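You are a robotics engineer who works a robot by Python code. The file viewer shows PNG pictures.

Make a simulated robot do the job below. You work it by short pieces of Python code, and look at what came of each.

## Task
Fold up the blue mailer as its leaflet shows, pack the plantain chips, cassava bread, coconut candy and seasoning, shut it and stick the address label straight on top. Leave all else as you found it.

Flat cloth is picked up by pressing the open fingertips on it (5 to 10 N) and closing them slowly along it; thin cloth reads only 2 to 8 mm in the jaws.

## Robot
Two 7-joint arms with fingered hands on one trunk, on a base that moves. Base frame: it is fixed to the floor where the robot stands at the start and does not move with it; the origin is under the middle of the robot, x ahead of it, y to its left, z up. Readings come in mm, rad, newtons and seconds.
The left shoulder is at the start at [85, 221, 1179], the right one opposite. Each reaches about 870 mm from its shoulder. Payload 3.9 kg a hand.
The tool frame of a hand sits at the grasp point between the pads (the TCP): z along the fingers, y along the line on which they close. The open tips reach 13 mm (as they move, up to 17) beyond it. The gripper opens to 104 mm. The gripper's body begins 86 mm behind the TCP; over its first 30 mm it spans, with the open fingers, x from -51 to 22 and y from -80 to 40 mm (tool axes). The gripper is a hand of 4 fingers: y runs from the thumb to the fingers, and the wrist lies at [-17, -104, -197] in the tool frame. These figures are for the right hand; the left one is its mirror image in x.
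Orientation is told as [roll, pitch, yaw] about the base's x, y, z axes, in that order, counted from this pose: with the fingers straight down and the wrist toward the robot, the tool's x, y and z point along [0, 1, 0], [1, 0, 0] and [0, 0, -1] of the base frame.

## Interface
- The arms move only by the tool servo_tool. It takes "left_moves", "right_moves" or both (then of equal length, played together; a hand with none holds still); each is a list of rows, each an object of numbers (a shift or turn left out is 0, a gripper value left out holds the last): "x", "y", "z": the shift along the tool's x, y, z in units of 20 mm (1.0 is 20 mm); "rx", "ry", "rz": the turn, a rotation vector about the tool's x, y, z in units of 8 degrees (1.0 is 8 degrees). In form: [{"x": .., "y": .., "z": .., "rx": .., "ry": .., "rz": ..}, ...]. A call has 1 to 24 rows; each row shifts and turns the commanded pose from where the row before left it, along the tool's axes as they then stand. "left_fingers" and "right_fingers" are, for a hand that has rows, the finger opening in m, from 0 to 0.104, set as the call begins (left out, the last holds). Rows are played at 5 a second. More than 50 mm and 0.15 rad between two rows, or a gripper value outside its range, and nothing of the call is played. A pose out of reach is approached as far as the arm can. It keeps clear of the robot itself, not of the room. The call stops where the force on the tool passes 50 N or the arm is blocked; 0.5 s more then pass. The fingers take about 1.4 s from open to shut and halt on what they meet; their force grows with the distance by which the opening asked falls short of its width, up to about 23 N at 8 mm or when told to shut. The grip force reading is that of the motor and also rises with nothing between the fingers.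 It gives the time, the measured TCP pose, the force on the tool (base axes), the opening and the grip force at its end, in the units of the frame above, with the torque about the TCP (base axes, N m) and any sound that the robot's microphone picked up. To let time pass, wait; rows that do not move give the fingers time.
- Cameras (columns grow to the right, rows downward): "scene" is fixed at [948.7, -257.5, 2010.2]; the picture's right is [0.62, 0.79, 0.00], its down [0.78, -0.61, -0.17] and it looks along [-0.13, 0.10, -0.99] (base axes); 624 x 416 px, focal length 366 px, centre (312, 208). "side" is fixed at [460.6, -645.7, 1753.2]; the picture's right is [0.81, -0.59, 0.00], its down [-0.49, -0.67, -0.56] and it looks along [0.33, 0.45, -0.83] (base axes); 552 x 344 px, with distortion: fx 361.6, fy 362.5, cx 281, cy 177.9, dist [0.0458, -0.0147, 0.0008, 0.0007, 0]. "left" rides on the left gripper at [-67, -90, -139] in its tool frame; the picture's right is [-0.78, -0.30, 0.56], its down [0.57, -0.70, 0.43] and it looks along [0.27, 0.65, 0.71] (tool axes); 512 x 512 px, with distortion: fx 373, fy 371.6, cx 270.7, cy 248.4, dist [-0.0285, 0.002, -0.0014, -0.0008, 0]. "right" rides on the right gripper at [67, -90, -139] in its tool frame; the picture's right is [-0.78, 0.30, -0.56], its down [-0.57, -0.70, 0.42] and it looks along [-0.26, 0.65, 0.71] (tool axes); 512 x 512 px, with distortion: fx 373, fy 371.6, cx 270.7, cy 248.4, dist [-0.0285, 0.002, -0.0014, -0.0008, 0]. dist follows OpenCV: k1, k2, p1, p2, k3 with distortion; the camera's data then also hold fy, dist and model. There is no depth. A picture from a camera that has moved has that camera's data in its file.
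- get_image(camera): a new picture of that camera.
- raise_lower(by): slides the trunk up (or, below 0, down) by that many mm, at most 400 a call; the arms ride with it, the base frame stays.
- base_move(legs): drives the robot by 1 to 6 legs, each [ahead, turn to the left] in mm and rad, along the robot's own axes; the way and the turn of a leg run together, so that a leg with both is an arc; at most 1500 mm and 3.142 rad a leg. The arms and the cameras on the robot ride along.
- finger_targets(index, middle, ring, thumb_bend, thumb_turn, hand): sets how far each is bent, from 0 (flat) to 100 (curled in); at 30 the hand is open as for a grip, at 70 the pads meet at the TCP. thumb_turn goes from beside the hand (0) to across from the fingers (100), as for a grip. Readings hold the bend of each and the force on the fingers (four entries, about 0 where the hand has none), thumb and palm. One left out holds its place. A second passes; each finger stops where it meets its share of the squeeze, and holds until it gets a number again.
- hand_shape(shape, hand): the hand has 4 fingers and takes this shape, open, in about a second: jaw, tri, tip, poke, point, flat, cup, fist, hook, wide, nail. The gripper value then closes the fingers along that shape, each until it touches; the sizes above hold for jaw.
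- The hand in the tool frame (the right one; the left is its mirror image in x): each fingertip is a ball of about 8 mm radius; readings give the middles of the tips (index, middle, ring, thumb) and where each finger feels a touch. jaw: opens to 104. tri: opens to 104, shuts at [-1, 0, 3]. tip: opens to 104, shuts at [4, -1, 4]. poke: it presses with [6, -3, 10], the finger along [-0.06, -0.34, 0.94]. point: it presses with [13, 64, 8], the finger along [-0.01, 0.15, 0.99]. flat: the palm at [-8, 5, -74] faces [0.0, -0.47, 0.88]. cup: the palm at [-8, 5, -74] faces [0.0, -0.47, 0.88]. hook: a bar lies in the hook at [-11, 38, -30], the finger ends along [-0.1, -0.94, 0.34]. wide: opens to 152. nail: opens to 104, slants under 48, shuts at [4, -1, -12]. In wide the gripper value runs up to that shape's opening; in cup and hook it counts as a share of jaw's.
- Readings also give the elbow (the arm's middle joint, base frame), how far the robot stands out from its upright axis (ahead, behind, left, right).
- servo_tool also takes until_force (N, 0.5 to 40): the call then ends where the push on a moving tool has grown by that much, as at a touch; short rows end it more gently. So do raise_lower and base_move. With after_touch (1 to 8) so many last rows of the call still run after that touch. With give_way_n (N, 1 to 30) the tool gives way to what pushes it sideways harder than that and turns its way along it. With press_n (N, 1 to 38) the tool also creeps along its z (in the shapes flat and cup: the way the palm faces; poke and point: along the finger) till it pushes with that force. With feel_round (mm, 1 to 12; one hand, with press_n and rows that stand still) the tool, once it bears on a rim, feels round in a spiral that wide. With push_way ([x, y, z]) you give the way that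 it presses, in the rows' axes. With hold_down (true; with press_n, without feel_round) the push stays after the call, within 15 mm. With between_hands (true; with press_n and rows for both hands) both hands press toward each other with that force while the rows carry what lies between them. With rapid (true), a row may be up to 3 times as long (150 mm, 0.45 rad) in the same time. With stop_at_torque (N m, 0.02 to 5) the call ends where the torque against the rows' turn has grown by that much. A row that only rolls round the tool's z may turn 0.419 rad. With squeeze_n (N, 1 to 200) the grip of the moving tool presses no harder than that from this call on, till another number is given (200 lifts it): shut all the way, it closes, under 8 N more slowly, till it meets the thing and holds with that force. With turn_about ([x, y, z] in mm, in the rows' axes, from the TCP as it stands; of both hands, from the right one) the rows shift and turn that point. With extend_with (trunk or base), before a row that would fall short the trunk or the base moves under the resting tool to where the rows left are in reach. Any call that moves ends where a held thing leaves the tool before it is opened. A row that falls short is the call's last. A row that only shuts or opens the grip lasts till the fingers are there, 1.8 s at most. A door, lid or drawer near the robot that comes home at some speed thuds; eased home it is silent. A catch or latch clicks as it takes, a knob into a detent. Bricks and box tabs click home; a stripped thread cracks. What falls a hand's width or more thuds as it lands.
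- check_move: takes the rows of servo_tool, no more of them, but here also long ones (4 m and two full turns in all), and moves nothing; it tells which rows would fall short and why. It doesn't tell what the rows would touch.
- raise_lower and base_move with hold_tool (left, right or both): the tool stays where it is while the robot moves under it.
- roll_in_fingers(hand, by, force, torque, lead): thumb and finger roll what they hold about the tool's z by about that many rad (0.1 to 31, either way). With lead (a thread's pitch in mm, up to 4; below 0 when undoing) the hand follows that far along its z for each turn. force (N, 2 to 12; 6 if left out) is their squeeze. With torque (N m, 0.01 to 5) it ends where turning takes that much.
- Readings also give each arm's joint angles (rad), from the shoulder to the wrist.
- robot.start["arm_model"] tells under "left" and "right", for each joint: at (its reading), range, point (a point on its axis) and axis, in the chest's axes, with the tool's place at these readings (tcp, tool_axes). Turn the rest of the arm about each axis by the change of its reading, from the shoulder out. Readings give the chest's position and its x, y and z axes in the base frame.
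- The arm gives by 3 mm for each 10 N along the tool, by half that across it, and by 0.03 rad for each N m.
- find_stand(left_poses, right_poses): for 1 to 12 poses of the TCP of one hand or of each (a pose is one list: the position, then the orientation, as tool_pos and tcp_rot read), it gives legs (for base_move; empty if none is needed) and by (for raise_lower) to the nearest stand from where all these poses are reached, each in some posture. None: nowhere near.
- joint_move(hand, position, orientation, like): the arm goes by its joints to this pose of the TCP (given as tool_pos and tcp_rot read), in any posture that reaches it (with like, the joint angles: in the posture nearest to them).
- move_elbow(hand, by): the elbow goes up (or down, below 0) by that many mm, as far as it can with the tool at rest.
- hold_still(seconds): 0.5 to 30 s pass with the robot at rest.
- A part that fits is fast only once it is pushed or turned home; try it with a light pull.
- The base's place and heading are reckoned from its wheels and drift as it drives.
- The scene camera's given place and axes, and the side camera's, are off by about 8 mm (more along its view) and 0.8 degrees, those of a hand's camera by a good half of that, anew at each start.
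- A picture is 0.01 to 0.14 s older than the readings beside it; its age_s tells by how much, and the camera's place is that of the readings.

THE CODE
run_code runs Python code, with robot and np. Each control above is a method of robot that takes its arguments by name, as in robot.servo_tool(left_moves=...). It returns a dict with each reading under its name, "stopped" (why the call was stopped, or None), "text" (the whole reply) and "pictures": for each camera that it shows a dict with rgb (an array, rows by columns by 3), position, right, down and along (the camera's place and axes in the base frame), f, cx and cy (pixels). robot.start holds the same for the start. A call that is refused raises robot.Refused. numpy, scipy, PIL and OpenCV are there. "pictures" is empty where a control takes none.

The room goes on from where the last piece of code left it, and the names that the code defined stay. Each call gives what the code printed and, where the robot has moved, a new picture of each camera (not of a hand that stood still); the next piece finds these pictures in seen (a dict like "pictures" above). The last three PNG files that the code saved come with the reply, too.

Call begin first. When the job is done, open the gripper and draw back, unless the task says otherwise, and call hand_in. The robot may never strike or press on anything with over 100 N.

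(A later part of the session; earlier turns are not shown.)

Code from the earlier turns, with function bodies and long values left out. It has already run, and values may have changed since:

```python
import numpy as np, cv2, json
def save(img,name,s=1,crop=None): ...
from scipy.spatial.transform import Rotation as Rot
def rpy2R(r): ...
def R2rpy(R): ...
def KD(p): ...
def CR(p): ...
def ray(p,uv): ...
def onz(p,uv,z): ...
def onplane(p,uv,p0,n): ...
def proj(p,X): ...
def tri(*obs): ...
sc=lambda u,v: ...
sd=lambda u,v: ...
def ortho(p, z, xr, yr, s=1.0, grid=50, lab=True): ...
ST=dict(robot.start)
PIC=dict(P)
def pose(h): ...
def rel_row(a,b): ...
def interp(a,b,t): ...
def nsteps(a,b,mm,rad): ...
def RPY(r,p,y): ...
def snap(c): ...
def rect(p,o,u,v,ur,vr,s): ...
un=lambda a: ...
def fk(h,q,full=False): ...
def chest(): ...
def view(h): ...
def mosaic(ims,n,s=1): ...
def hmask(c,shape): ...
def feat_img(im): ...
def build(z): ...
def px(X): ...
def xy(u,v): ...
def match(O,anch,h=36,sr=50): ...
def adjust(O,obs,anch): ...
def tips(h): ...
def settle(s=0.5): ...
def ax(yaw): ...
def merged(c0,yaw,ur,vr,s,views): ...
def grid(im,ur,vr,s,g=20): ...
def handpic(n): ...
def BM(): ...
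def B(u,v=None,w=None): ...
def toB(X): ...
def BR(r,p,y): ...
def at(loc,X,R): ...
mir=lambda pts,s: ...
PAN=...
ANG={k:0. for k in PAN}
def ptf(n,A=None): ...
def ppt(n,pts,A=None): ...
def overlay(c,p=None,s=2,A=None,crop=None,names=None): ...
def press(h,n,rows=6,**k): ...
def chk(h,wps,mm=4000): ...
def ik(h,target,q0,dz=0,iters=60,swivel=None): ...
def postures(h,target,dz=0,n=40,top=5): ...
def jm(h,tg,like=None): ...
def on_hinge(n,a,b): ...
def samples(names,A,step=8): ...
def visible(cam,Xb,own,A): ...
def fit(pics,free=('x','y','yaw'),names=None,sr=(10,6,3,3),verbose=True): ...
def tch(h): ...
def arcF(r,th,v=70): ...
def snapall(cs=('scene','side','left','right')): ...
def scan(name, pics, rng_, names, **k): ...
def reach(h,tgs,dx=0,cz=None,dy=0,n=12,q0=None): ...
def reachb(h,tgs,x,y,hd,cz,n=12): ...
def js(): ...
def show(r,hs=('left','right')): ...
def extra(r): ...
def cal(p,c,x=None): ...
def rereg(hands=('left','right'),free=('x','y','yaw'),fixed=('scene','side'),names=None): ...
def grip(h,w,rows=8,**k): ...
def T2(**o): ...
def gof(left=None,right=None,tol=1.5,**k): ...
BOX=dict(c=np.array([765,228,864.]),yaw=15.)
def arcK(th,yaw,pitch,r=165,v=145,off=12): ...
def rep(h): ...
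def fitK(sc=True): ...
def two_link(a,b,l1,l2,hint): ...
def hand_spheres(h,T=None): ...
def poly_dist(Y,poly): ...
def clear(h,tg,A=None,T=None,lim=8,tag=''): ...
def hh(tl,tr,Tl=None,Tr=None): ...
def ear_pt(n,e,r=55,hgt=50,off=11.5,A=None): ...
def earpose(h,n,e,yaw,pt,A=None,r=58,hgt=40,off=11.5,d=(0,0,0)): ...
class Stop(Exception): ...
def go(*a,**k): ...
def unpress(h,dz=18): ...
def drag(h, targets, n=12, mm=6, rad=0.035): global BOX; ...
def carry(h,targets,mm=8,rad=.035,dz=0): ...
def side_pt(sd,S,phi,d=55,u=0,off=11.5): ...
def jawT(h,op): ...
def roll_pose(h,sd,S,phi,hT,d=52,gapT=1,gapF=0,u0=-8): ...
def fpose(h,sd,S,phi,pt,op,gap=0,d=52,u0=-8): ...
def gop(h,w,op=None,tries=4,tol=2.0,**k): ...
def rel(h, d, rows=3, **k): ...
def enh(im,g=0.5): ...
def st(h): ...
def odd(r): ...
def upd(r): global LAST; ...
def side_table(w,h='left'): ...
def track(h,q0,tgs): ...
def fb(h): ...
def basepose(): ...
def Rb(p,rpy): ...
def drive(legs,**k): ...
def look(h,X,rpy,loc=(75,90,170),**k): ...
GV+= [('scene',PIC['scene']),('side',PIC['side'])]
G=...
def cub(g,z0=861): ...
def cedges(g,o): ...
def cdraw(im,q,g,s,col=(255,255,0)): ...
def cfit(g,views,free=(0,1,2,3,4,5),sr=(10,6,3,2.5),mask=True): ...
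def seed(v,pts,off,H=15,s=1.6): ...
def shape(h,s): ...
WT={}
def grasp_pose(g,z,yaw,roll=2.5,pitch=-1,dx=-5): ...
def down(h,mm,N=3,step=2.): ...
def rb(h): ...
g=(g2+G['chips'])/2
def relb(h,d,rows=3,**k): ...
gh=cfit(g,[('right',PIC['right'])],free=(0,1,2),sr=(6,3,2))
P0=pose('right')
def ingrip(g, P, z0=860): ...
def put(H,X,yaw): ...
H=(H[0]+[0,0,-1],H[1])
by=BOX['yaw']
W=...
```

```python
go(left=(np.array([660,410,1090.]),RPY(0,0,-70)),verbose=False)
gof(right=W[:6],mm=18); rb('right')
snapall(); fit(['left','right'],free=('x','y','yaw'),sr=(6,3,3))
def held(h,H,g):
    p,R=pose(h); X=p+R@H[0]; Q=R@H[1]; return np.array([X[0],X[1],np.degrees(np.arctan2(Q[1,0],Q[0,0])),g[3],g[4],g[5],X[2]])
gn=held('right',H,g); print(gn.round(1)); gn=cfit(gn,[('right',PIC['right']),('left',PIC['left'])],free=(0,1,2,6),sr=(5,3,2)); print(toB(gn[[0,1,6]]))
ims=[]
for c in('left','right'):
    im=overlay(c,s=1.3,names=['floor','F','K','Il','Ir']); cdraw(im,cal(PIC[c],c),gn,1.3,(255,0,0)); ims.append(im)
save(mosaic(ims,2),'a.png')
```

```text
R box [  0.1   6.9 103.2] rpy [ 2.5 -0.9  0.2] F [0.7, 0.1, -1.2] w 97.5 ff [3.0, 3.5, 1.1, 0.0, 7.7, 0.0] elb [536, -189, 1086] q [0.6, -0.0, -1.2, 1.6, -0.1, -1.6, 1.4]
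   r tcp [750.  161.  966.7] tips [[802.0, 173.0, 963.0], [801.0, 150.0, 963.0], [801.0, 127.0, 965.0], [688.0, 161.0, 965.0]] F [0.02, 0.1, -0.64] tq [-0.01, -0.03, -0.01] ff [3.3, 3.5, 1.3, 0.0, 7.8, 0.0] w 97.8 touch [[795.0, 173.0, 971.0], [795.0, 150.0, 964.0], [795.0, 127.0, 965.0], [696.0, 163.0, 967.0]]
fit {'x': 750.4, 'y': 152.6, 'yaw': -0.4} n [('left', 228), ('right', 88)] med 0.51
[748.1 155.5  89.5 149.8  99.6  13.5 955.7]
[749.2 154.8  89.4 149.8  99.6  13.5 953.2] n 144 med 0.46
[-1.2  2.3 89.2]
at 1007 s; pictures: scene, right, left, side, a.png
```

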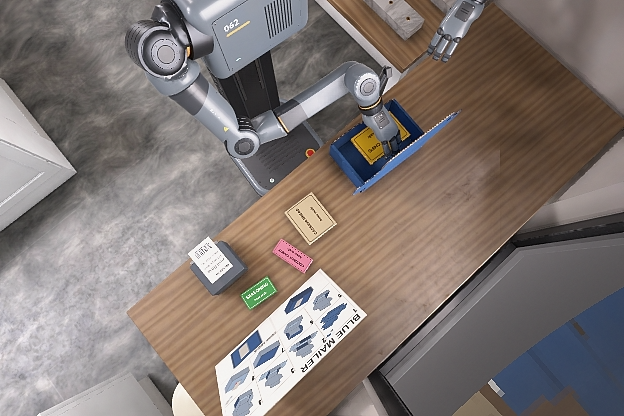

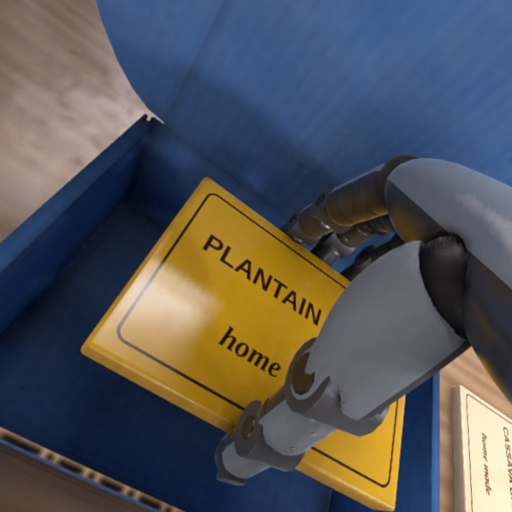

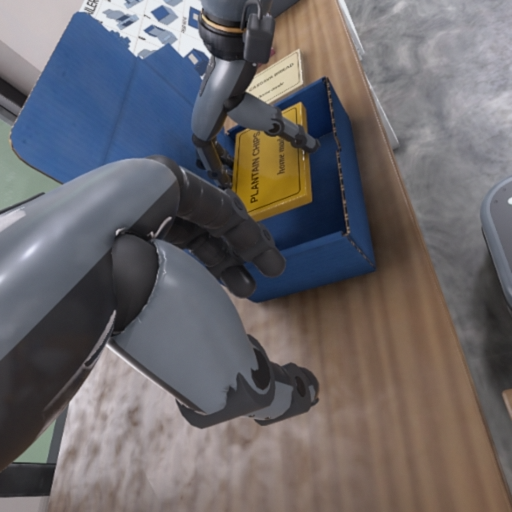

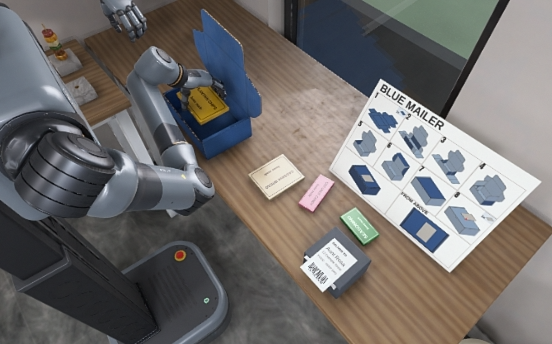

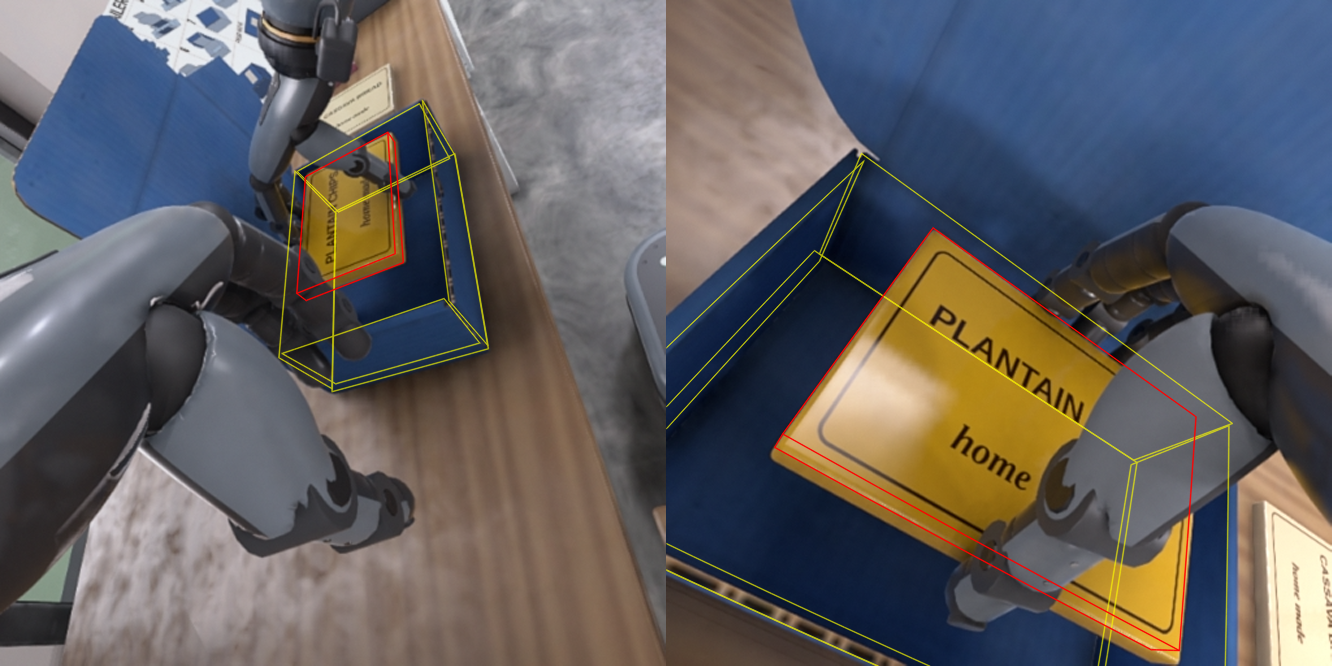

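```python
old={'scene':GV[2][1],'side':GV[3][1]}
save(mosaic([old['scene']['rgb'][250:416,190:390],PIC['scene']['rgb'][250:416,190:390]],2),'a.png',3.5)
save(mosaic([old['side']['rgb'][60:290,310:552],PIC['side']['rgb'][60:290,310:552]],2),'b.png',3)
q=cal(PIC['side'],'side')
for nm,a,b in [('bottom left',(328,167),(329,170)),('bottom right',(446,269),(452,272))]: print(nm,onz(q,a,862).round(),onz(q,b,862).round())
for nm,a,b in [('top left',(379,77),(379,78)),('top right',(537,181),(541,183))]: print(nm,onz(q,a,1130).round(),onz(q,b,1130).round())
```

```text
bottom left [ 947. -216.  862.] [ 942. -227.  862.]
bottom right [ 977. -632.  862.] [ 983. -646.  862.]
top left [1086. -211. 1130.] [1083. -213. 1130.]
top right [1112. -625. 1130.] [1114. -633. 1130.]
at 1007 s; pictures: a.png, b.png
```

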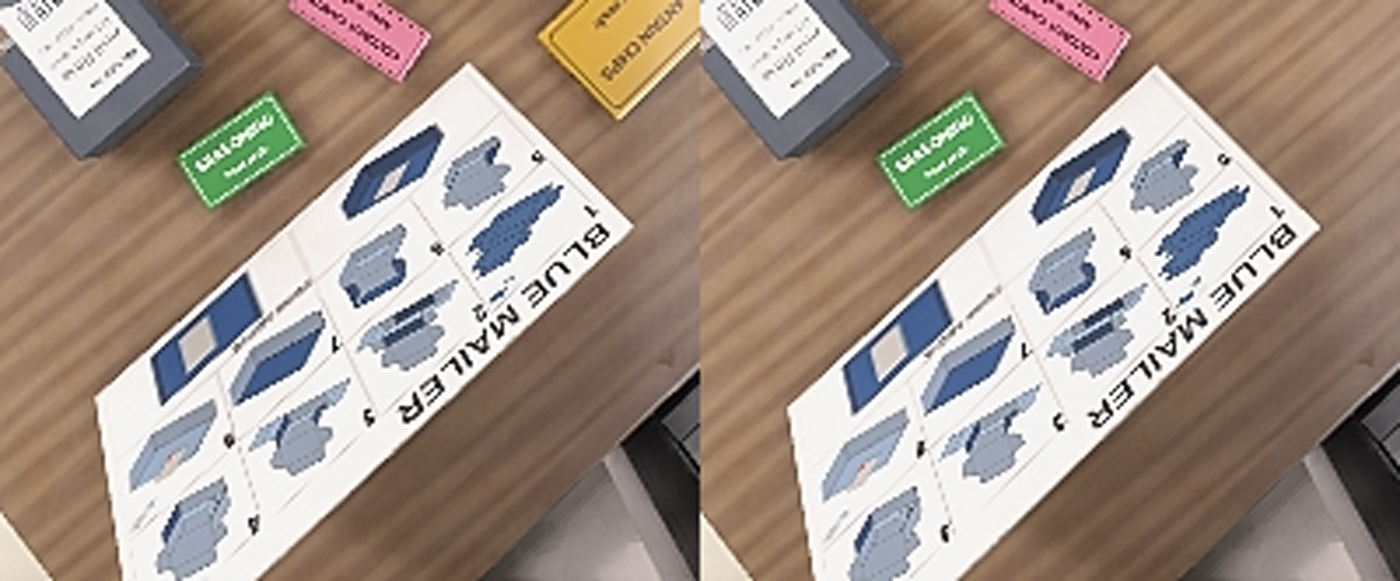

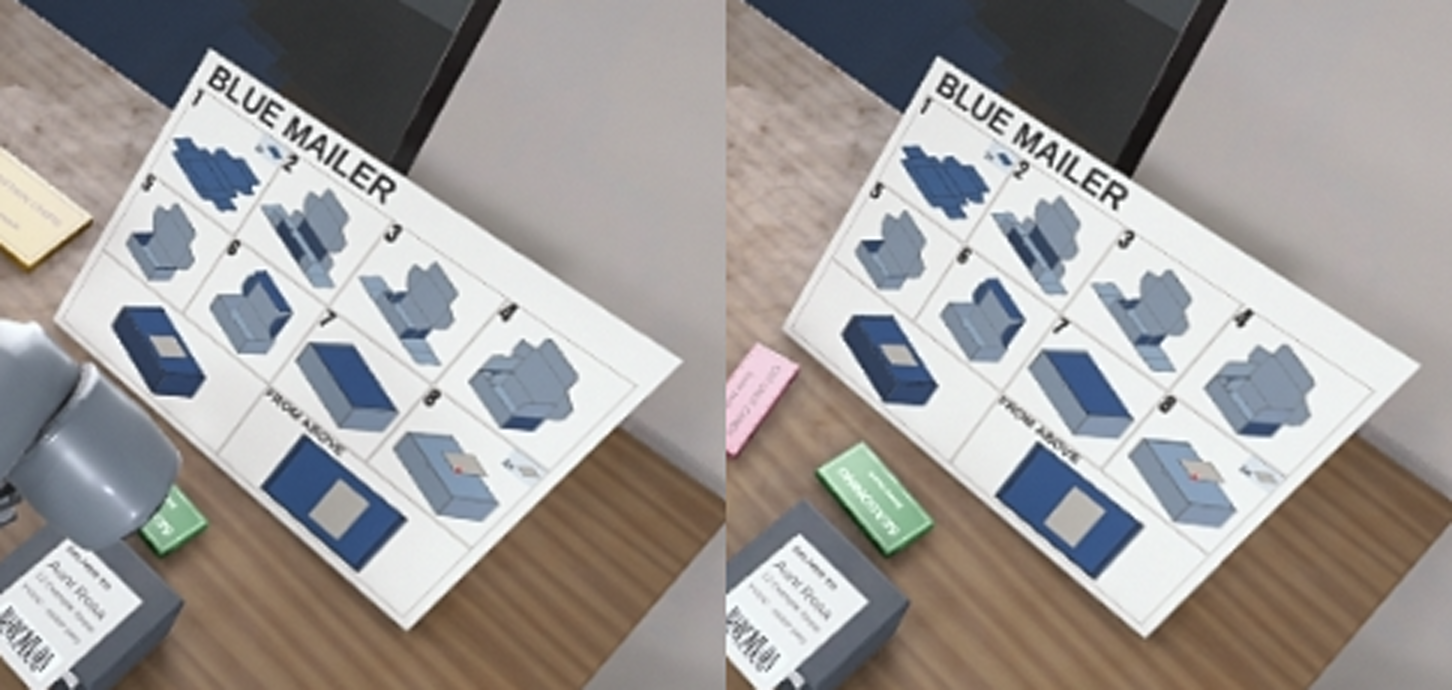

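```python
by=BOX['yaw']
gof(right=put(H,B(1,0,14),90+by),mm=12); rb('right')
down('right',22,N=2.5); rb('right')
grip('right',110); rb('right'); snap('right'); a=PIC['right']['rgb']
```

```text
R box [ 3.3  6.4 27.4] rpy [ 2.5 -1.   0.1] F [0.0, -0.2, -0.5] w 98.1 ff [3.4, 2.9, 1.4, 0.1, 7.7, 0.0] elb [531, -193, 1079] q [0.5, -0.0, -1.3, 1.4, -0.2, -1.4, 1.5]
   r tcp [753.8 158.8 891.4] tips [[807.0, 171.0, 888.0], [805.0, 148.0, 888.0], [804.0, 125.0, 891.0], [692.0, 160.0, 889.0]] F [0.13, 0.25, -0.76] tq [0.0, 0.0, 0.01] ff [2.8, 2.9, 2.1, 0.0, 7.6, 0.0] w 97.9 touch [[799.0, 171.0, 895.0], [799.0, 148.0, 888.0], [798.0, 124.0, 890.0], [699.0, 160.0, 892.0]]
down: stopped in row 10 (right hand): the force on the tool changed by as mu
   r tcp [752.1 157.3 875.8] tips [[805.0, 170.0, 872.0], [803.0, 147.0, 872.0], [803.0, 124.0, 875.0], [690.0, 157.0, 874.0]] F [-0.07, -0.55, -0.19] tq [0.04, 0.01, 0.0] ff [2.7, 3.5, 1.7, 0.1, 7.8, 0.0] w 98.2 touch [[797.0, 169.0, 879.0], [798.0, 146.0, 872.0], [797.0, 123.0, 874.0], [698.0, 158.0, 877.0]]
R box [ 1.6  4.8 12. ] rpy [ 2.5 -1.   0.1] F [-0.9, -0.2, 0.2] w 105.0 ff [0.0, 0.1, 0.1, 0.0, 0.4, 0.0] elb [524, -194, 1074] q [0.5, -0.0, -1.3, 1.4, -0.2, -1.4, 1.5]
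   r tcp [752.  157.3 875.9] tips [[810.0, 169.0, 874.0], [815.0, 146.0, 875.0], [814.0, 122.0, 876.0], [689.0, 158.0, 874.0]] F [-0.08, -0.19, 0.19] tq [0.01, -0.01, -0.01] ff [0.0, 0.1, 0.1, 0.0, 0.0, 0.1] w 107.3 touch []
at 1018 s; pictures: scene, right, side
```

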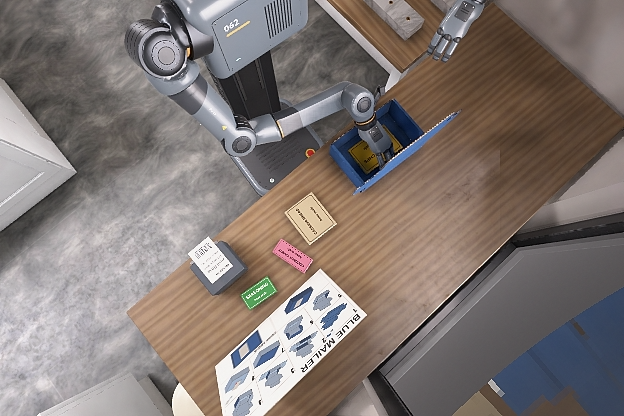

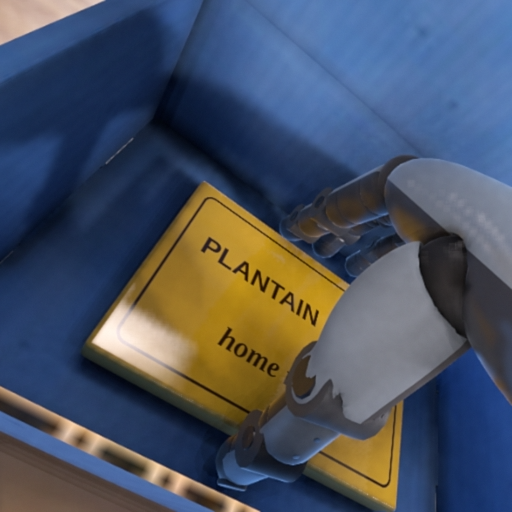

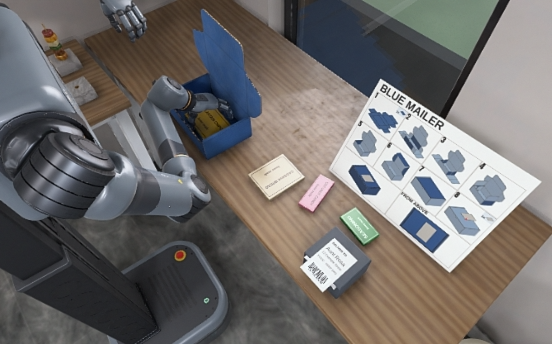

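```python
p,R=pose('right')
gof(right=(p+[-1,0,100],R),mm=12); go(right=(B(-30,-10,140),BR(0,0,25)),mm=20,verbose=False); rb('right')
snapall()
save(mosaic([enh(PIC['scene']['rgb'][225:305,180:260]) if False else PIC['scene']['rgb'][225:305,180:260],PIC['side']['rgb'][222:302,293:373]],2),'a.png',8)
save(ortho(cal(PIC['scene'],'scene'),943,(640,880),(-600,-360),s=3,grid=20),'b.png')
```

```text
R box [  0.4   4.8 114. ] rpy [ 2.8 -1.   0.2] F [-0.3, 0.2, -1.1] w 107.5 ff [0.0, 0.0, 0.0, 0.0, 0.0, 0.1] elb [536, -187, 1086] q [0.6, -0.0, -1.2, 1.6, -0.1, -1.6, 1.4]
   r tcp [ 721.3  143.  1003.1] tips [[770.0, 179.0, 1000.0], [783.0, 160.0, 1001.0], [792.0, 137.0, 1004.0], [664.0, 117.0, 1003.0]] F [0.23, -0.28, -0.09] tq [0.02, 0.0, 0.03] ff [0.0, 0.0, 0.0, 0.1, 0.1, 0.0] w 107.6 touch []
at 1024 s; pictures: scene, right, side, a.png, b.png
```

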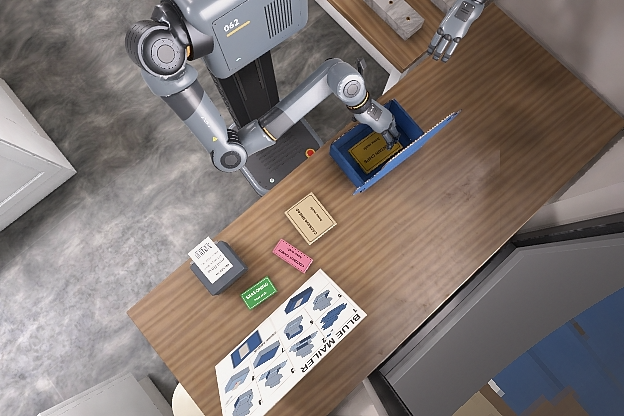

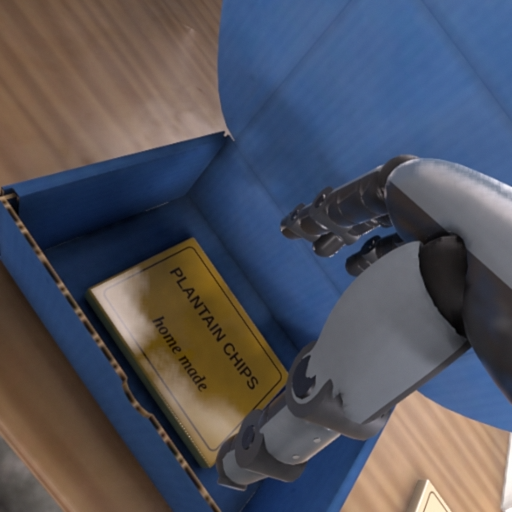

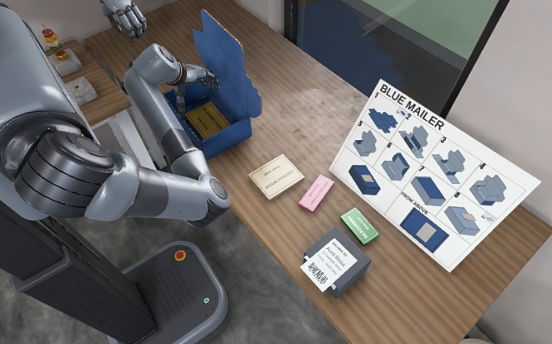

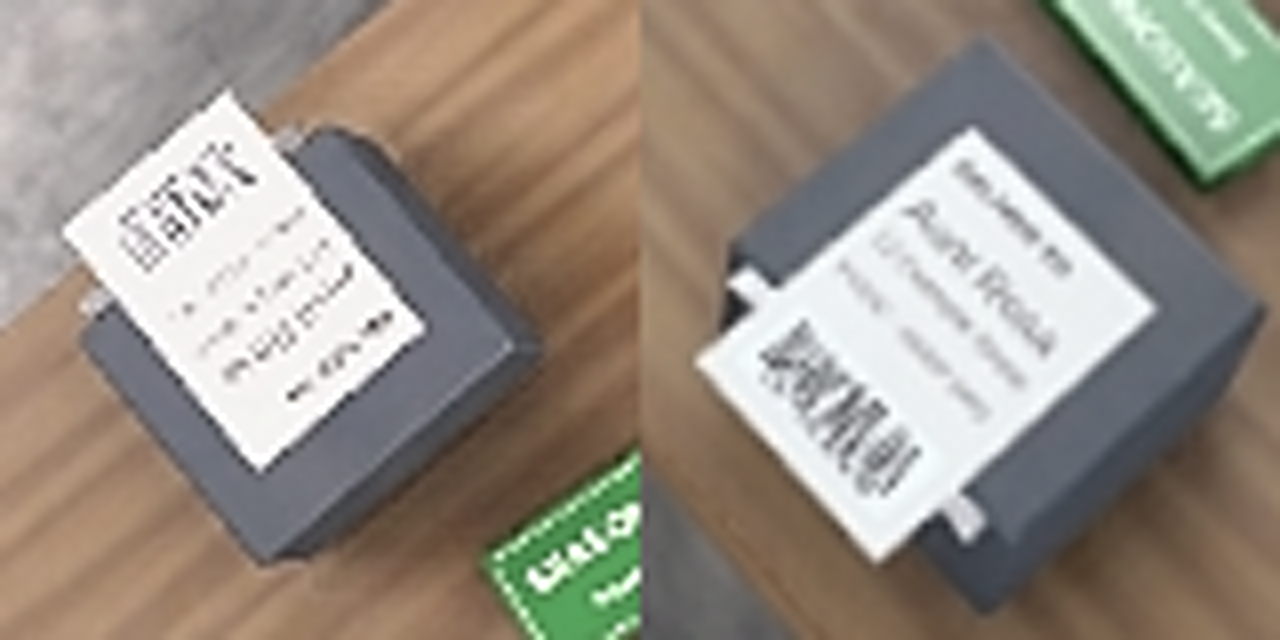

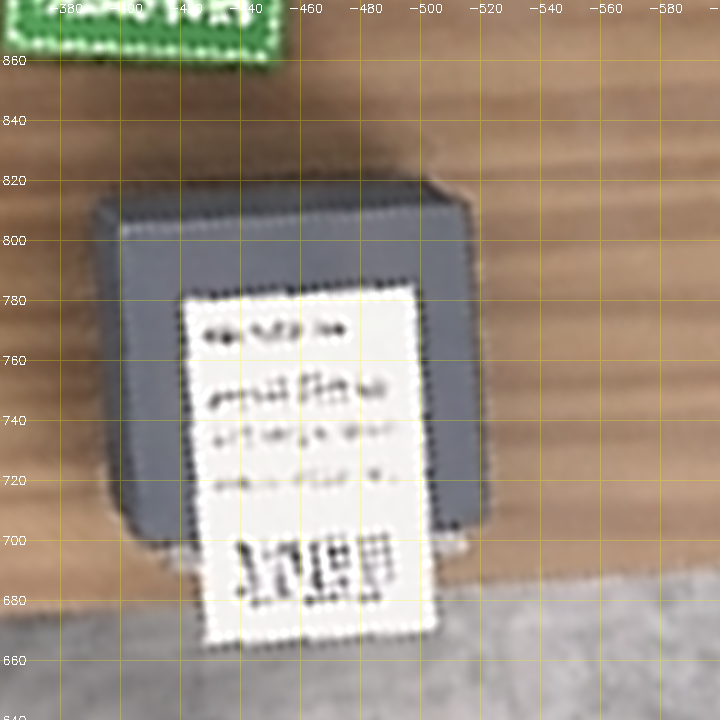

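```python
OBS={'disp':[745,-461,3.5,130,120,85,860]}
LEAF=np.array([[942,-222,862],[983,-646,862],[1122,-633,1130],[1081,-208,1130.]])
def d_cub(X,g):
    Q=Rot.from_euler('z',g[2],degrees=True).as_matrix(); z0=g[6] if len(g)>6 else 860
    Y=np.abs((X-[g[0],g[1],z0+g[5]/2])@Q)-np.array(g[3:6])/2
    return np.linalg.norm(np.maximum(Y,0),axis=1)+np.minimum(Y.max(1),0)
def d_leaf(X):
    a=LEAF[1]-LEAF[0]; La=np.linalg.norm(a); a/=La; b=LEAF[3]-LEAF[0]; b-=a*(a@b); Lb=np.linalg.norm(b); b/=Lb; n=np.cross(a,b); n*=-np.sign(n[0])
    Y=X-LEAF[0]; s,t,w=Y@a,Y@b,Y@n
    return np.sqrt(np.maximum(0,np.maximum(-s,s-La))**2+np.maximum(0,np.maximum(-t,t-Lb))**2+np.maximum(w,0)**2)
def path(h,W,T=None,H=None,g=None,goods=(),A=None,lim=15,start=None,q0=None,panels=None):
    A={**ANG,**(A or {})}; N,C,Rr=hand_spheres(h,T)
    if H is not None:
        P=np.array([[x,y,z] for x in np.linspace(-g[3]/2,g[3]/2,9) for y in np.linspace(-g[4]/2,g[4]/2,7) for z in (0,g[5])])@H[1].T+H[0]
        N=np.r_[N,['pkt']*len(P)]; C=np.r_[C,P]; Rr=np.r_[Rr,np.zeros(len(P))]
    cur=start or pose(h); q=np.array(ST[h+'_joint angles'] if q0 is None else q0,float); m_=np.array([1 if h=='right' else -1,1,1])
    for w in W:
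        k=nsteps(cur,w,12,.08); best={}; mm=9
        for j in range(k):
            tg=interp(cur,w,(j+1)/k); X=tg[0]+C@tg[1].T
            q,e,el,m=ik(h,tg,q); mm=min(mm,m if e<.01 else -1)
            wr=tg[0]+tg[1]@(np.array([-17,-104,-197.])*m_); F=wr+(el-wr)*np.linspace(0,1,8)[:,None]
            X=np.r_[X,F]; NN=np.r_[N,['arm']*8]; RR=np.r_[Rr,np.full(8,55)]
            D={'leaf':d_leaf(X)}
            for n,o in OBS.items(): D[n]=d_cub(X,o)
            for n in goods: D[n]=d_cub(X,G[n])
            Xb=toB(X)
            for n in panels or PAN:
                R,t=ptf(n,A); D[n]=poly_dist((Xb-t)@R+[0,0,1.5],PAN[n][3])-1.5
            for n,d in D.items():
                d=d-RR; i=d.argmin()
                if d[i]<lim and d[i]<best.get(n,(99,))[0]: best[n]=(d[i],NN[i])
        print('  ->',w[0].round(),'m%.2f'%mm,'elb',el.round(),' '.join('%s:%s=%d'%(n,v[1],v[0]) for n,v in sorted(best.items(),key=lambda kv:kv[1][0])[:7])); cur=w
G['chips_in']=cfit(np.r_[B(1,0,0)[:2],90,150,100,13.5,864],[('right',PIC['right'])],free=(0,1,2),sr=(6,3,2)); print(toB(G['chips_in'][[0,1,6]]))
g=G['cassava']
W=[(B(-25,-40,140),BR(0,0,70)),(np.array([735,-90,990.]),RPY(0,0,85)),grasp_pose(g,950,90)]
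path('right',W+[grasp_pose(g,870,90)],T=WT[125]+[[0,2,-2]]*3+[[0,-2,-2]] if False else WT[125],goods=['cassava','candy','season'],lim=30)
```

```text
[748.4 153.8  89.3 150.  100.   13.5 864. ] n 95 med 0.05
[-2.   1.2  0. ]
  -> [ 725.  113. 1004.] m0.48 elb [ 582. -313. 1133.] L:ringT=26
  -> [735. -90. 990.] m0.29 elb [ 509. -459. 1203.] 
  -> [ 792. -154.  950.] m0.33 elb [ 524. -449. 1201.] 
  -> [ 792. -154.  870.] m0.67 elb [ 524. -428. 1170.] cassava:idxT=5 candy:thT=29
at 1024 s; pictures: none, as the robot has not moved
```

```python
gof(right=W,mm=22,rf=130); rb('right'); snap('right')
g=cfit(G['cassava'],[('right',PIC['right'])],free=(0,1,2),sr=(6,3,2))
gof(right=grasp_pose(g,880,g[2]-90,roll=2.5,pitch=-1),mm=15); rb('right')
down('right',24,N=2); rb('right')
```

```text
R box [  44.8 -306.8   85. ] rpy [ 2.5 -1.1 90.3] F [-0.4, 0.5, -0.5] w 130.5 ff [0.1, 0.0, 0.0, 0.1, 0.1, 0.0] elb [523, -451, 1198] q [0.6, 1.0, -0.8, 1.9, 1.6, -1.1, -0.9]
   r tcp [ 792.9 -154.8  949.4] tips [[780.0, -83.0, 956.0], [804.0, -82.0, 955.0], [830.0, -83.0, 957.0], [793.0, -228.0, 953.0]] F [-0.14, 0.16, 0.17] tq [-0.05, 0.04, 0.02] ff [0.0, 0.0, 0.0, 0.1, 0.0, 0.0] w 130.5 touch []
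[ 798.  -152.9  179.9  129.9  109.5   13.1] n 98 med 0.11
R box [  43.1 -304.4   17.7] rpy [ 2.7 -1.  90.4] F [-0.8, -0.7, -0.2] w 130.5 ff [0.0, 0.0, 0.0, 0.1, 0.0, 0.1] elb [524, -429, 1170] q [0.5, 0.9, -0.9, 1.7, 1.6, -1.1, -1.0]
   r tcp [ 791.4 -152.   881.5] tips [[778.0, -80.0, 888.0], [802.0, -79.0, 887.0], [828.0, -80.0, 888.0], [792.0, -225.0, 886.0]] F [-0.04, -0.12, -0.24] tq [0.02, -0.01, 0.02] ff [0.1, 0.1, 0.0, 0.0, 0.0, 0.0] w 130.5 touch []
down: stopped in row 10 (right hand): the force on the tool changed by as mu
   r tcp [ 791.4 -151.8  863.3] tips [[778.0, -80.0, 870.0], [802.0, -79.0, 868.0], [828.0, -80.0, 870.0], [791.0, -226.0, 867.0]] F [0.17, -0.08, 1.51] tq [-0.07, 0.06, 0.0] ff [0.0, 0.0, 0.0, 0.0, 0.5, 0.0] w 131.6 touch [None, None, None, [792.0, -226.0, 859.0]]
at 1038 s; pictures: scene, right, side
```

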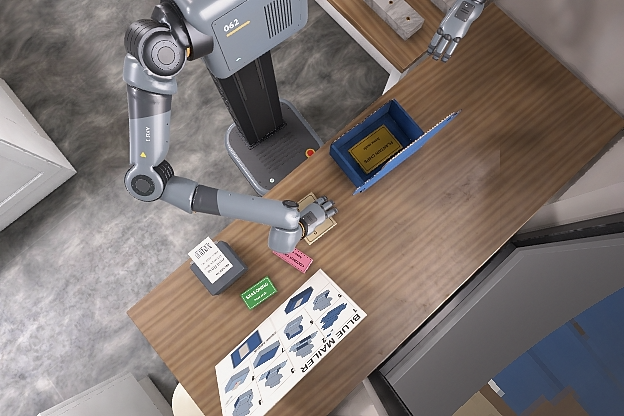

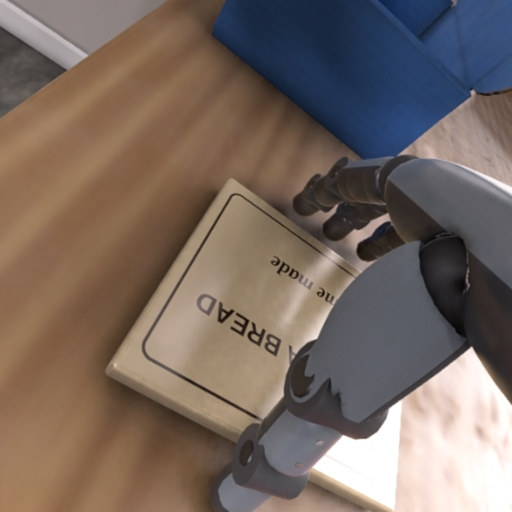

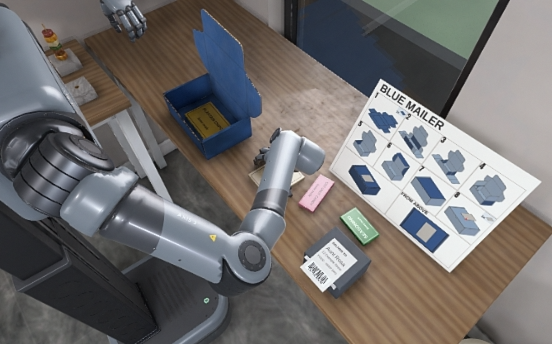

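```python
relb('right',(0,0,6)); rb('right')
grip('right',60,squeeze_n=11,rows=12); rb('right')
snap('right'); gh=cfit(g,[('right',PIC['right'])],free=(0,1,2),sr=(6,3,2)); P0=pose('right')
relb('right',(0,0,28),rows=8); rb('right'); snapall(('right','side'))
H=ingrip(gh,P0); H=(H[0]+[0,0,-1],H[1]); print(H[0])
by=BOX['yaw']
W=[put(H,(765,-150,925),180),put(H,(745,-90,975),180),put(H,B(-4,0,108),180+by),put(H,B(3,0,90),180+by),put(H,B(3,0,28),180+by)]
path('right',W,H=H,g=gh,goods=['candy','season'],lim=25)
```

```text
r tcp [ 790.4 -152.6  869.2] tips [[777.0, -81.0, 876.0], [801.0, -80.0, 874.0], [827.0, -81.0, 876.0], [791.0, -225.0, 874.0]] F [0.21, -0.17, -0.03] tq [0.04, 0.02, -0.01] ff [0.0, 0.1, 0.1, 0.1, 0.0, 0.1] w 128.5 touch []
R box [  43.  -303.7    8.7] rpy [ 2.5 -1.3 90.5] F [0.2, 0.4, 6.3] w 101.9 ff [9.4, 2.6, 2.6, 0.0, 13.4, 0.0] elb [522, -428, 1165] q [0.5, 0.9, -0.9, 1.7, 1.6, -1.0, -1.0]
   r tcp [ 791.2 -151.4  872.7] tips [[779.0, -95.0, 871.0], [802.0, -94.0, 870.0], [825.0, -97.0, 872.0], [792.0, -216.0, 873.0]] F [-0.07, 0.01, 5.24] tq [0.05, -0.01, 0.01] ff [9.5, 2.6, 2.7, 0.0, 13.4, 0.0] w 101.9 touch [[780.0, -100.0, 874.0], [804.0, -96.0, 864.0], [825.0, -101.0, 872.0], [791.0, -211.0, 873.0]]
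[ 798.5 -155.   179.4  129.9  109.5   13.1] n 84 med 0.6
   r tcp [ 790.2 -150.5  897.3] tips [[778.0, -94.0, 896.0], [801.0, -93.0, 894.0], [824.0, -96.0, 896.0], [791.0, -215.0, 897.0]] F [0.0, 0.56, -0.79] tq [0.04, 0.03, -0.02] ff [8.7, 1.2, 2.6, 0.0, 12.7, 0.0] w 102.4 touch [[778.0, -99.0, 898.0], [801.0, -101.0, 893.0], [824.0, -100.0, 897.0], [791.0, -210.0, 899.0]]
[-7.9 -3.9 11.3]
  -> [ 758. -146.  937.] m0.54 elb [ 503. -459. 1192.] 
  -> [738. -86. 987.] m0.38 elb [ 521. -450. 1194.] 
  -> [739. 156. 984.] m0.38 elb [ 615. -271. 1155.] Wr:pkt=22 L:pkt=22 Pr:pkt=23 Ir:pkt=24 Sr:pkt=24
  -> [746. 156. 966.] m0.71 elb [ 613. -267. 1152.] L:pkt=14 K:pkt=16 T:arm=17 F:pkt=21
  -> [746. 156. 904.] m0.67 elb [ 600. -258. 1135.] L:arm=13 T:arm=14 Wr:arm=14 K:pkt=14 F:pkt=20
at 1046 s; pictures: scene, right, side
```

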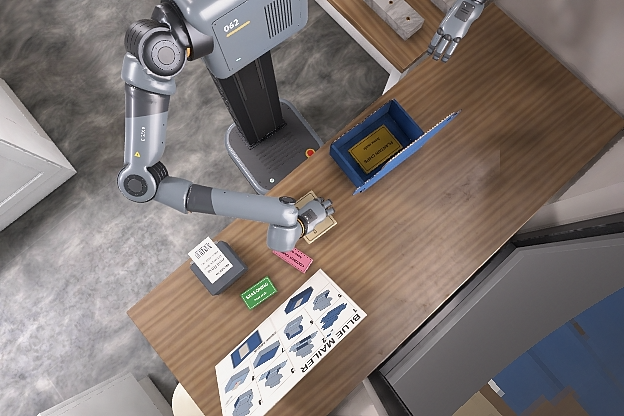

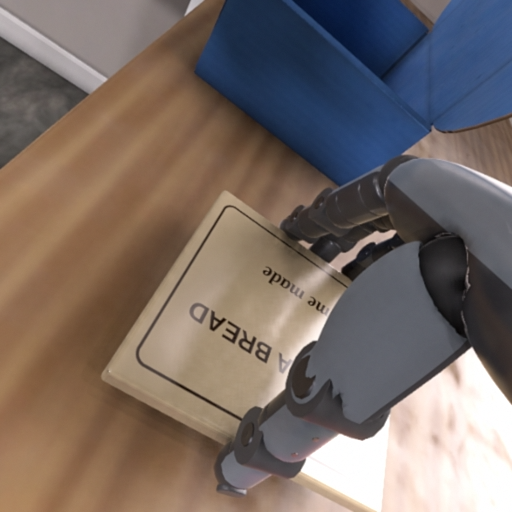

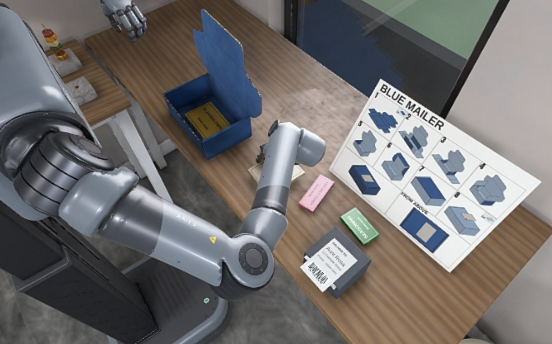

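```python
W=[put(H,(765,-150,925),180),put(H,(745,-90,975),180),put(H,B(-6,0,108),180+by),put(H,B(0,0,90),180+by)]
gof(right=W,mm=18); rb('right')
snapall(); fit(['left','right'],free=('x','y','yaw'),sr=(6,3,3))
gn=held('right',H,gh); gn=cfit(gn,[('right',PIC['right']),('left',PIC['left'])],free=(0,1,2,6),sr=(5,3,2)); print(toB(gn[[0,1,6]]))
gof(right=put(H,B(0,0,28),180+by),mm=10); rb('right'); snapall(('left',))
```

```text
R box [ -7.4   3.5 102.4] rpy [ 2.4 -1.3 90.4] F [0.3, 0.2, -1.6] w 102.4 ff [8.3, 1.5, 2.7, 0.0, 12.5, 0.1] elb [612, -266, 1150] q [0.8, 0.3, -1.1, 1.7, 1.1, -1.1, -0.3]
   r tcp [743.2 156.3 966.1] tips [[731.0, 213.0, 965.0], [754.0, 214.0, 963.0], [777.0, 211.0, 966.0], [744.0, 92.0, 966.0]] F [0.19, -0.06, -1.02] tq [-0.01, 0.03, 0.01] ff [8.4, 1.4, 2.8, 0.1, 12.4, 0.0] w 102.4 touch [[731.0, 208.0, 967.0], [755.0, 206.0, 963.0], [777.0, 206.0, 966.0], [744.0, 97.0, 966.0]]
fit {'x': 749.9, 'y': 155.7, 'yaw': -0.5} n [('left', 214), ('right', 99)] med 0.52
[750.8 152.7 179.4 129.9 109.5  13.1 953. ] n 159 med 0.49
[ 1. -3. 89.]
R box [-5.5  2.3 40.2] rpy [ 2.4 -1.5 90.8] F [0.5, -0.7, -0.6] w 102.4 ff [8.5, 1.4, 2.9, 0.1, 12.5, 0.0] elb [597, -258, 1133] q [0.8, 0.3, -1.2, 1.6, 1.1, -0.9, -0.4]
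   r tcp [744.4 158.1 904.3] tips [[732.0, 215.0, 903.0], [755.0, 216.0, 901.0], [778.0, 213.0, 904.0], [745.0, 94.0, 904.0]] F [0.01, -0.07, -0.72] tq [-0.01, -0.02, -0.01] ff [8.4, 1.4, 2.8, 0.1, 12.5, 0.1] w 102.4 touch [[732.0, 209.0, 905.0], [755.0, 208.0, 902.0], [779.0, 207.0, 904.0], [745.0, 99.0, 904.0]]
at 1057 s; pictures: scene, right, side
```

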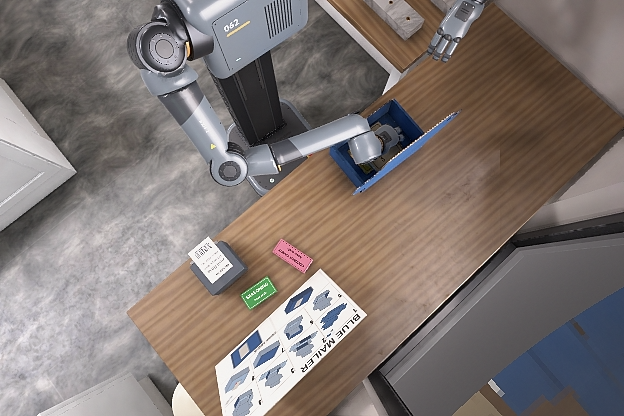

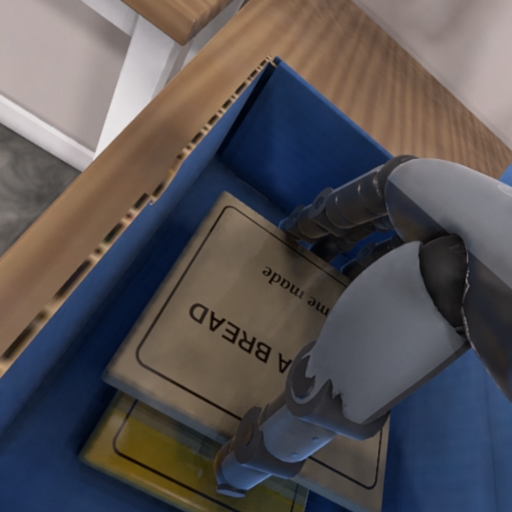

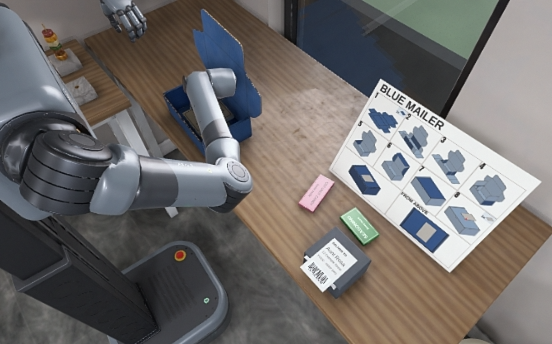

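```python
rel('right',(4,1,-4)); down('right',18,N=2.5); rb('right')
grip('right',124); rb('right')
p,R=pose('right'); gof(right=(p+[-3,0,100],R),mm=12); snapall()
G['cassava_in']=cfit(np.r_[B(4,-1,0)[:2],180,130,110,13.5,877.5],[('right',PIC['right'])],free=(0,1,2),sr=(6,3,2)); print(toB(G['cassava_in'][[0,1,6]]))
g=G['candy']
W=[(np.array([735,-90,990.]),RPY(0,0,88)),(np.array([790,-230,975.]),RPY(0,0,100)),grasp_pose(g,940,g[2]+90)]
path('right',W+[grasp_pose(g,874,g[2]+90)],T=jawT('right',72),goods=['candy','season'],lim=40)
```

```text
down: stopped in row 6 (right hand): the force on the tool changed by as muc
   r tcp [748.4 158.1 889.9] tips [[736.0, 215.0, 888.0], [759.0, 216.0, 887.0], [782.0, 214.0, 889.0], [749.0, 94.0, 890.0]] F [-0.14, 0.5, 0.79] tq [-0.08, 0.02, -0.01] ff [9.1, 1.2, 2.8, 0.0, 12.9, 0.0] w 102.4 touch [[736.0, 209.0, 891.0], [759.0, 208.0, 887.0], [782.0, 209.0, 889.0], [749.0, 99.0, 891.0]]
R box [-1.2  2.3 25.8] rpy [ 2.5 -1.4 90.8] F [0.0, 0.4, -0.9] w 119.5 ff [0.1, 0.0, 0.0, 0.1, 0.1, 0.0] elb [594, -250, 1133] q [0.8, 0.2, -1.2, 1.5, 1.1, -0.9, -0.4]
   r tcp [748.7 158.1 889.8] tips [[735.0, 226.0, 893.0], [759.0, 229.0, 893.0], [785.0, 227.0, 895.0], [749.0, 88.0, 893.0]] F [0.02, -0.18, 0.01] tq [0.01, 0.03, 0.01] ff [0.0, 0.0, 0.1, 0.0, 0.1, 0.1] w 119.5 touch []
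R box [ -4.4   2.6 127.2] rpy [ 2.4 -1.4 90.8] F [0.4, 0.5, -0.1] w 119.7 ff [0.0, 0.0, 0.0, 0.1, 0.0, 0.0] elb [614, -264, 1155] q [0.9, 0.3, -1.1, 1.7, 1.1, -1.1, -0.2]
[755.8 153.6 179.3 130.  110.   13.5 877.5] n 94 med 0.41
[ 6.  -2.1 13.5]
  -> [735. -90. 990.] m0.31 elb [ 511. -456. 1193.] T:arm=20 Pr:midT=27 Ir:midT=29 Sr:midT=29 Efr:idxT=36
  -> [ 790. -230.  975.] m0.33 elb [ 506. -473. 1221.] 
  -> [ 852. -272.  940.] m0.49 elb [ 570. -421. 1208.] 
  -> [ 852. -272.  874.] m0.50 elb [ 579. -395. 1186.] candy:thT=10
at 1067 s; pictures: scene, right, side
```

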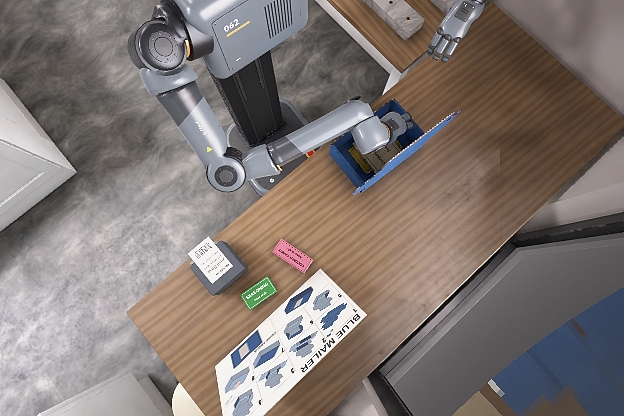

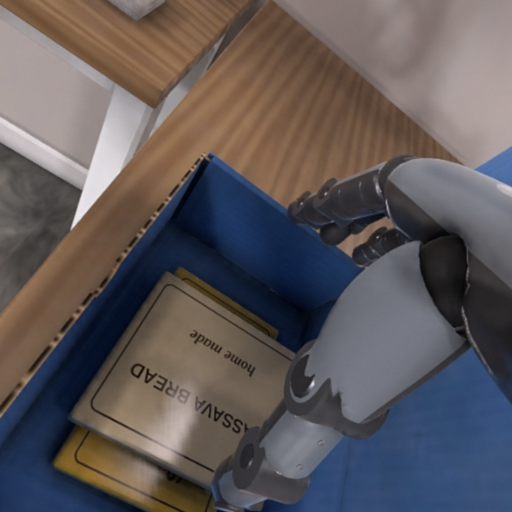

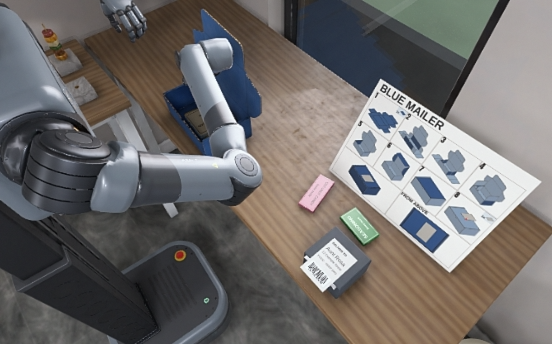

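```python
go(right=W[0],mm=22,verbose=False); shape('right','jaw')
gof(right=W[1:],mm=22,rf=70); rb('right'); snap('right')
g=cfit(G['candy'],[('right',PIC['right'])],free=(0,1,2),sr=(6,3,2))
gof(right=grasp_pose(g,890,g[2]+90,roll=3,pitch=-1),mm=15); rb('right')
down('right',24,N=2); rb('right'); print(jawT('right',70),jawT('right',48))
```

```text
R box [ 105.8 -427.5   75.4] rpy [  2.3  -0.9 109.2] F [-0.2, -0.2, -0.5] w 69.9 ff [0.0, 0.0, 0.1, 0.0, 0.0, 0.0] elb [570, -421, 1205] q [0.7, 0.9, -0.7, 1.3, 1.8, -1.5, -1.5]
   r tcp [ 852.2 -272.5  939.1] tips [[828.0, -236.0, 936.0], [849.0, -228.0, 935.0], [869.0, -221.0, 939.0], [865.0, -315.0, 935.0]] F [-0.19, -0.07, 0.04] tq [0.0, 0.0, 0.0] ff [0.0, 0.0, 0.1, 0.0, 0.1, 0.1] w 69.9 touch []
[ 856.1 -271.    18.1  119.9   48.9   13.7] n 66 med 0.5
R box [ 105.  -429.    25.6] rpy [  3.1  -1.3 108.7] F [-0.4, 0.0, 0.3] w 69.9 ff [0.1, 0.1, 0.0, 0.0, 0.1, 0.1] elb [575, -400, 1190] q [0.7, 0.8, -0.8, 1.1, 1.8, -1.5, -1.6]
   r tcp [ 851.1 -274.   889.6] tips [[827.0, -237.0, 887.0], [848.0, -230.0, 886.0], [869.0, -223.0, 889.0], [864.0, -317.0, 886.0]] F [0.13, -0.29, -0.27] tq [-0.02, 0.0, -0.03] ff [0.0, 0.0, 0.0, 0.0, 0.0, 0.1] w 69.9 touch []
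down: stopped in row 10 (right hand): the force on the tool changed by as mu
   r tcp [ 850.3 -272.1  873.3] tips [[826.0, -235.0, 871.0], [848.0, -228.0, 870.0], [868.0, -221.0, 873.0], [864.0, -315.0, 869.0]] F [-0.22, -0.08, 0.46] tq [0.01, 0.01, 0.0] ff [0.0, 0.3, 0.0, 0.0, 0.1, 0.1] w 69.9 touch []
[[ 10.5  43.3   3.5]
 [-11.   43.3   4.1]
 [-33.5  43.3   0. ]
 [  0.  -43.3   2. ]] [[ 10.5  32.3   3.5]
 [-11.   32.3   4.1]
 [-33.5  32.3   0. ]
 [  0.  -32.3   2. ]]
at 1086 s; pictures: scene, right, side
```

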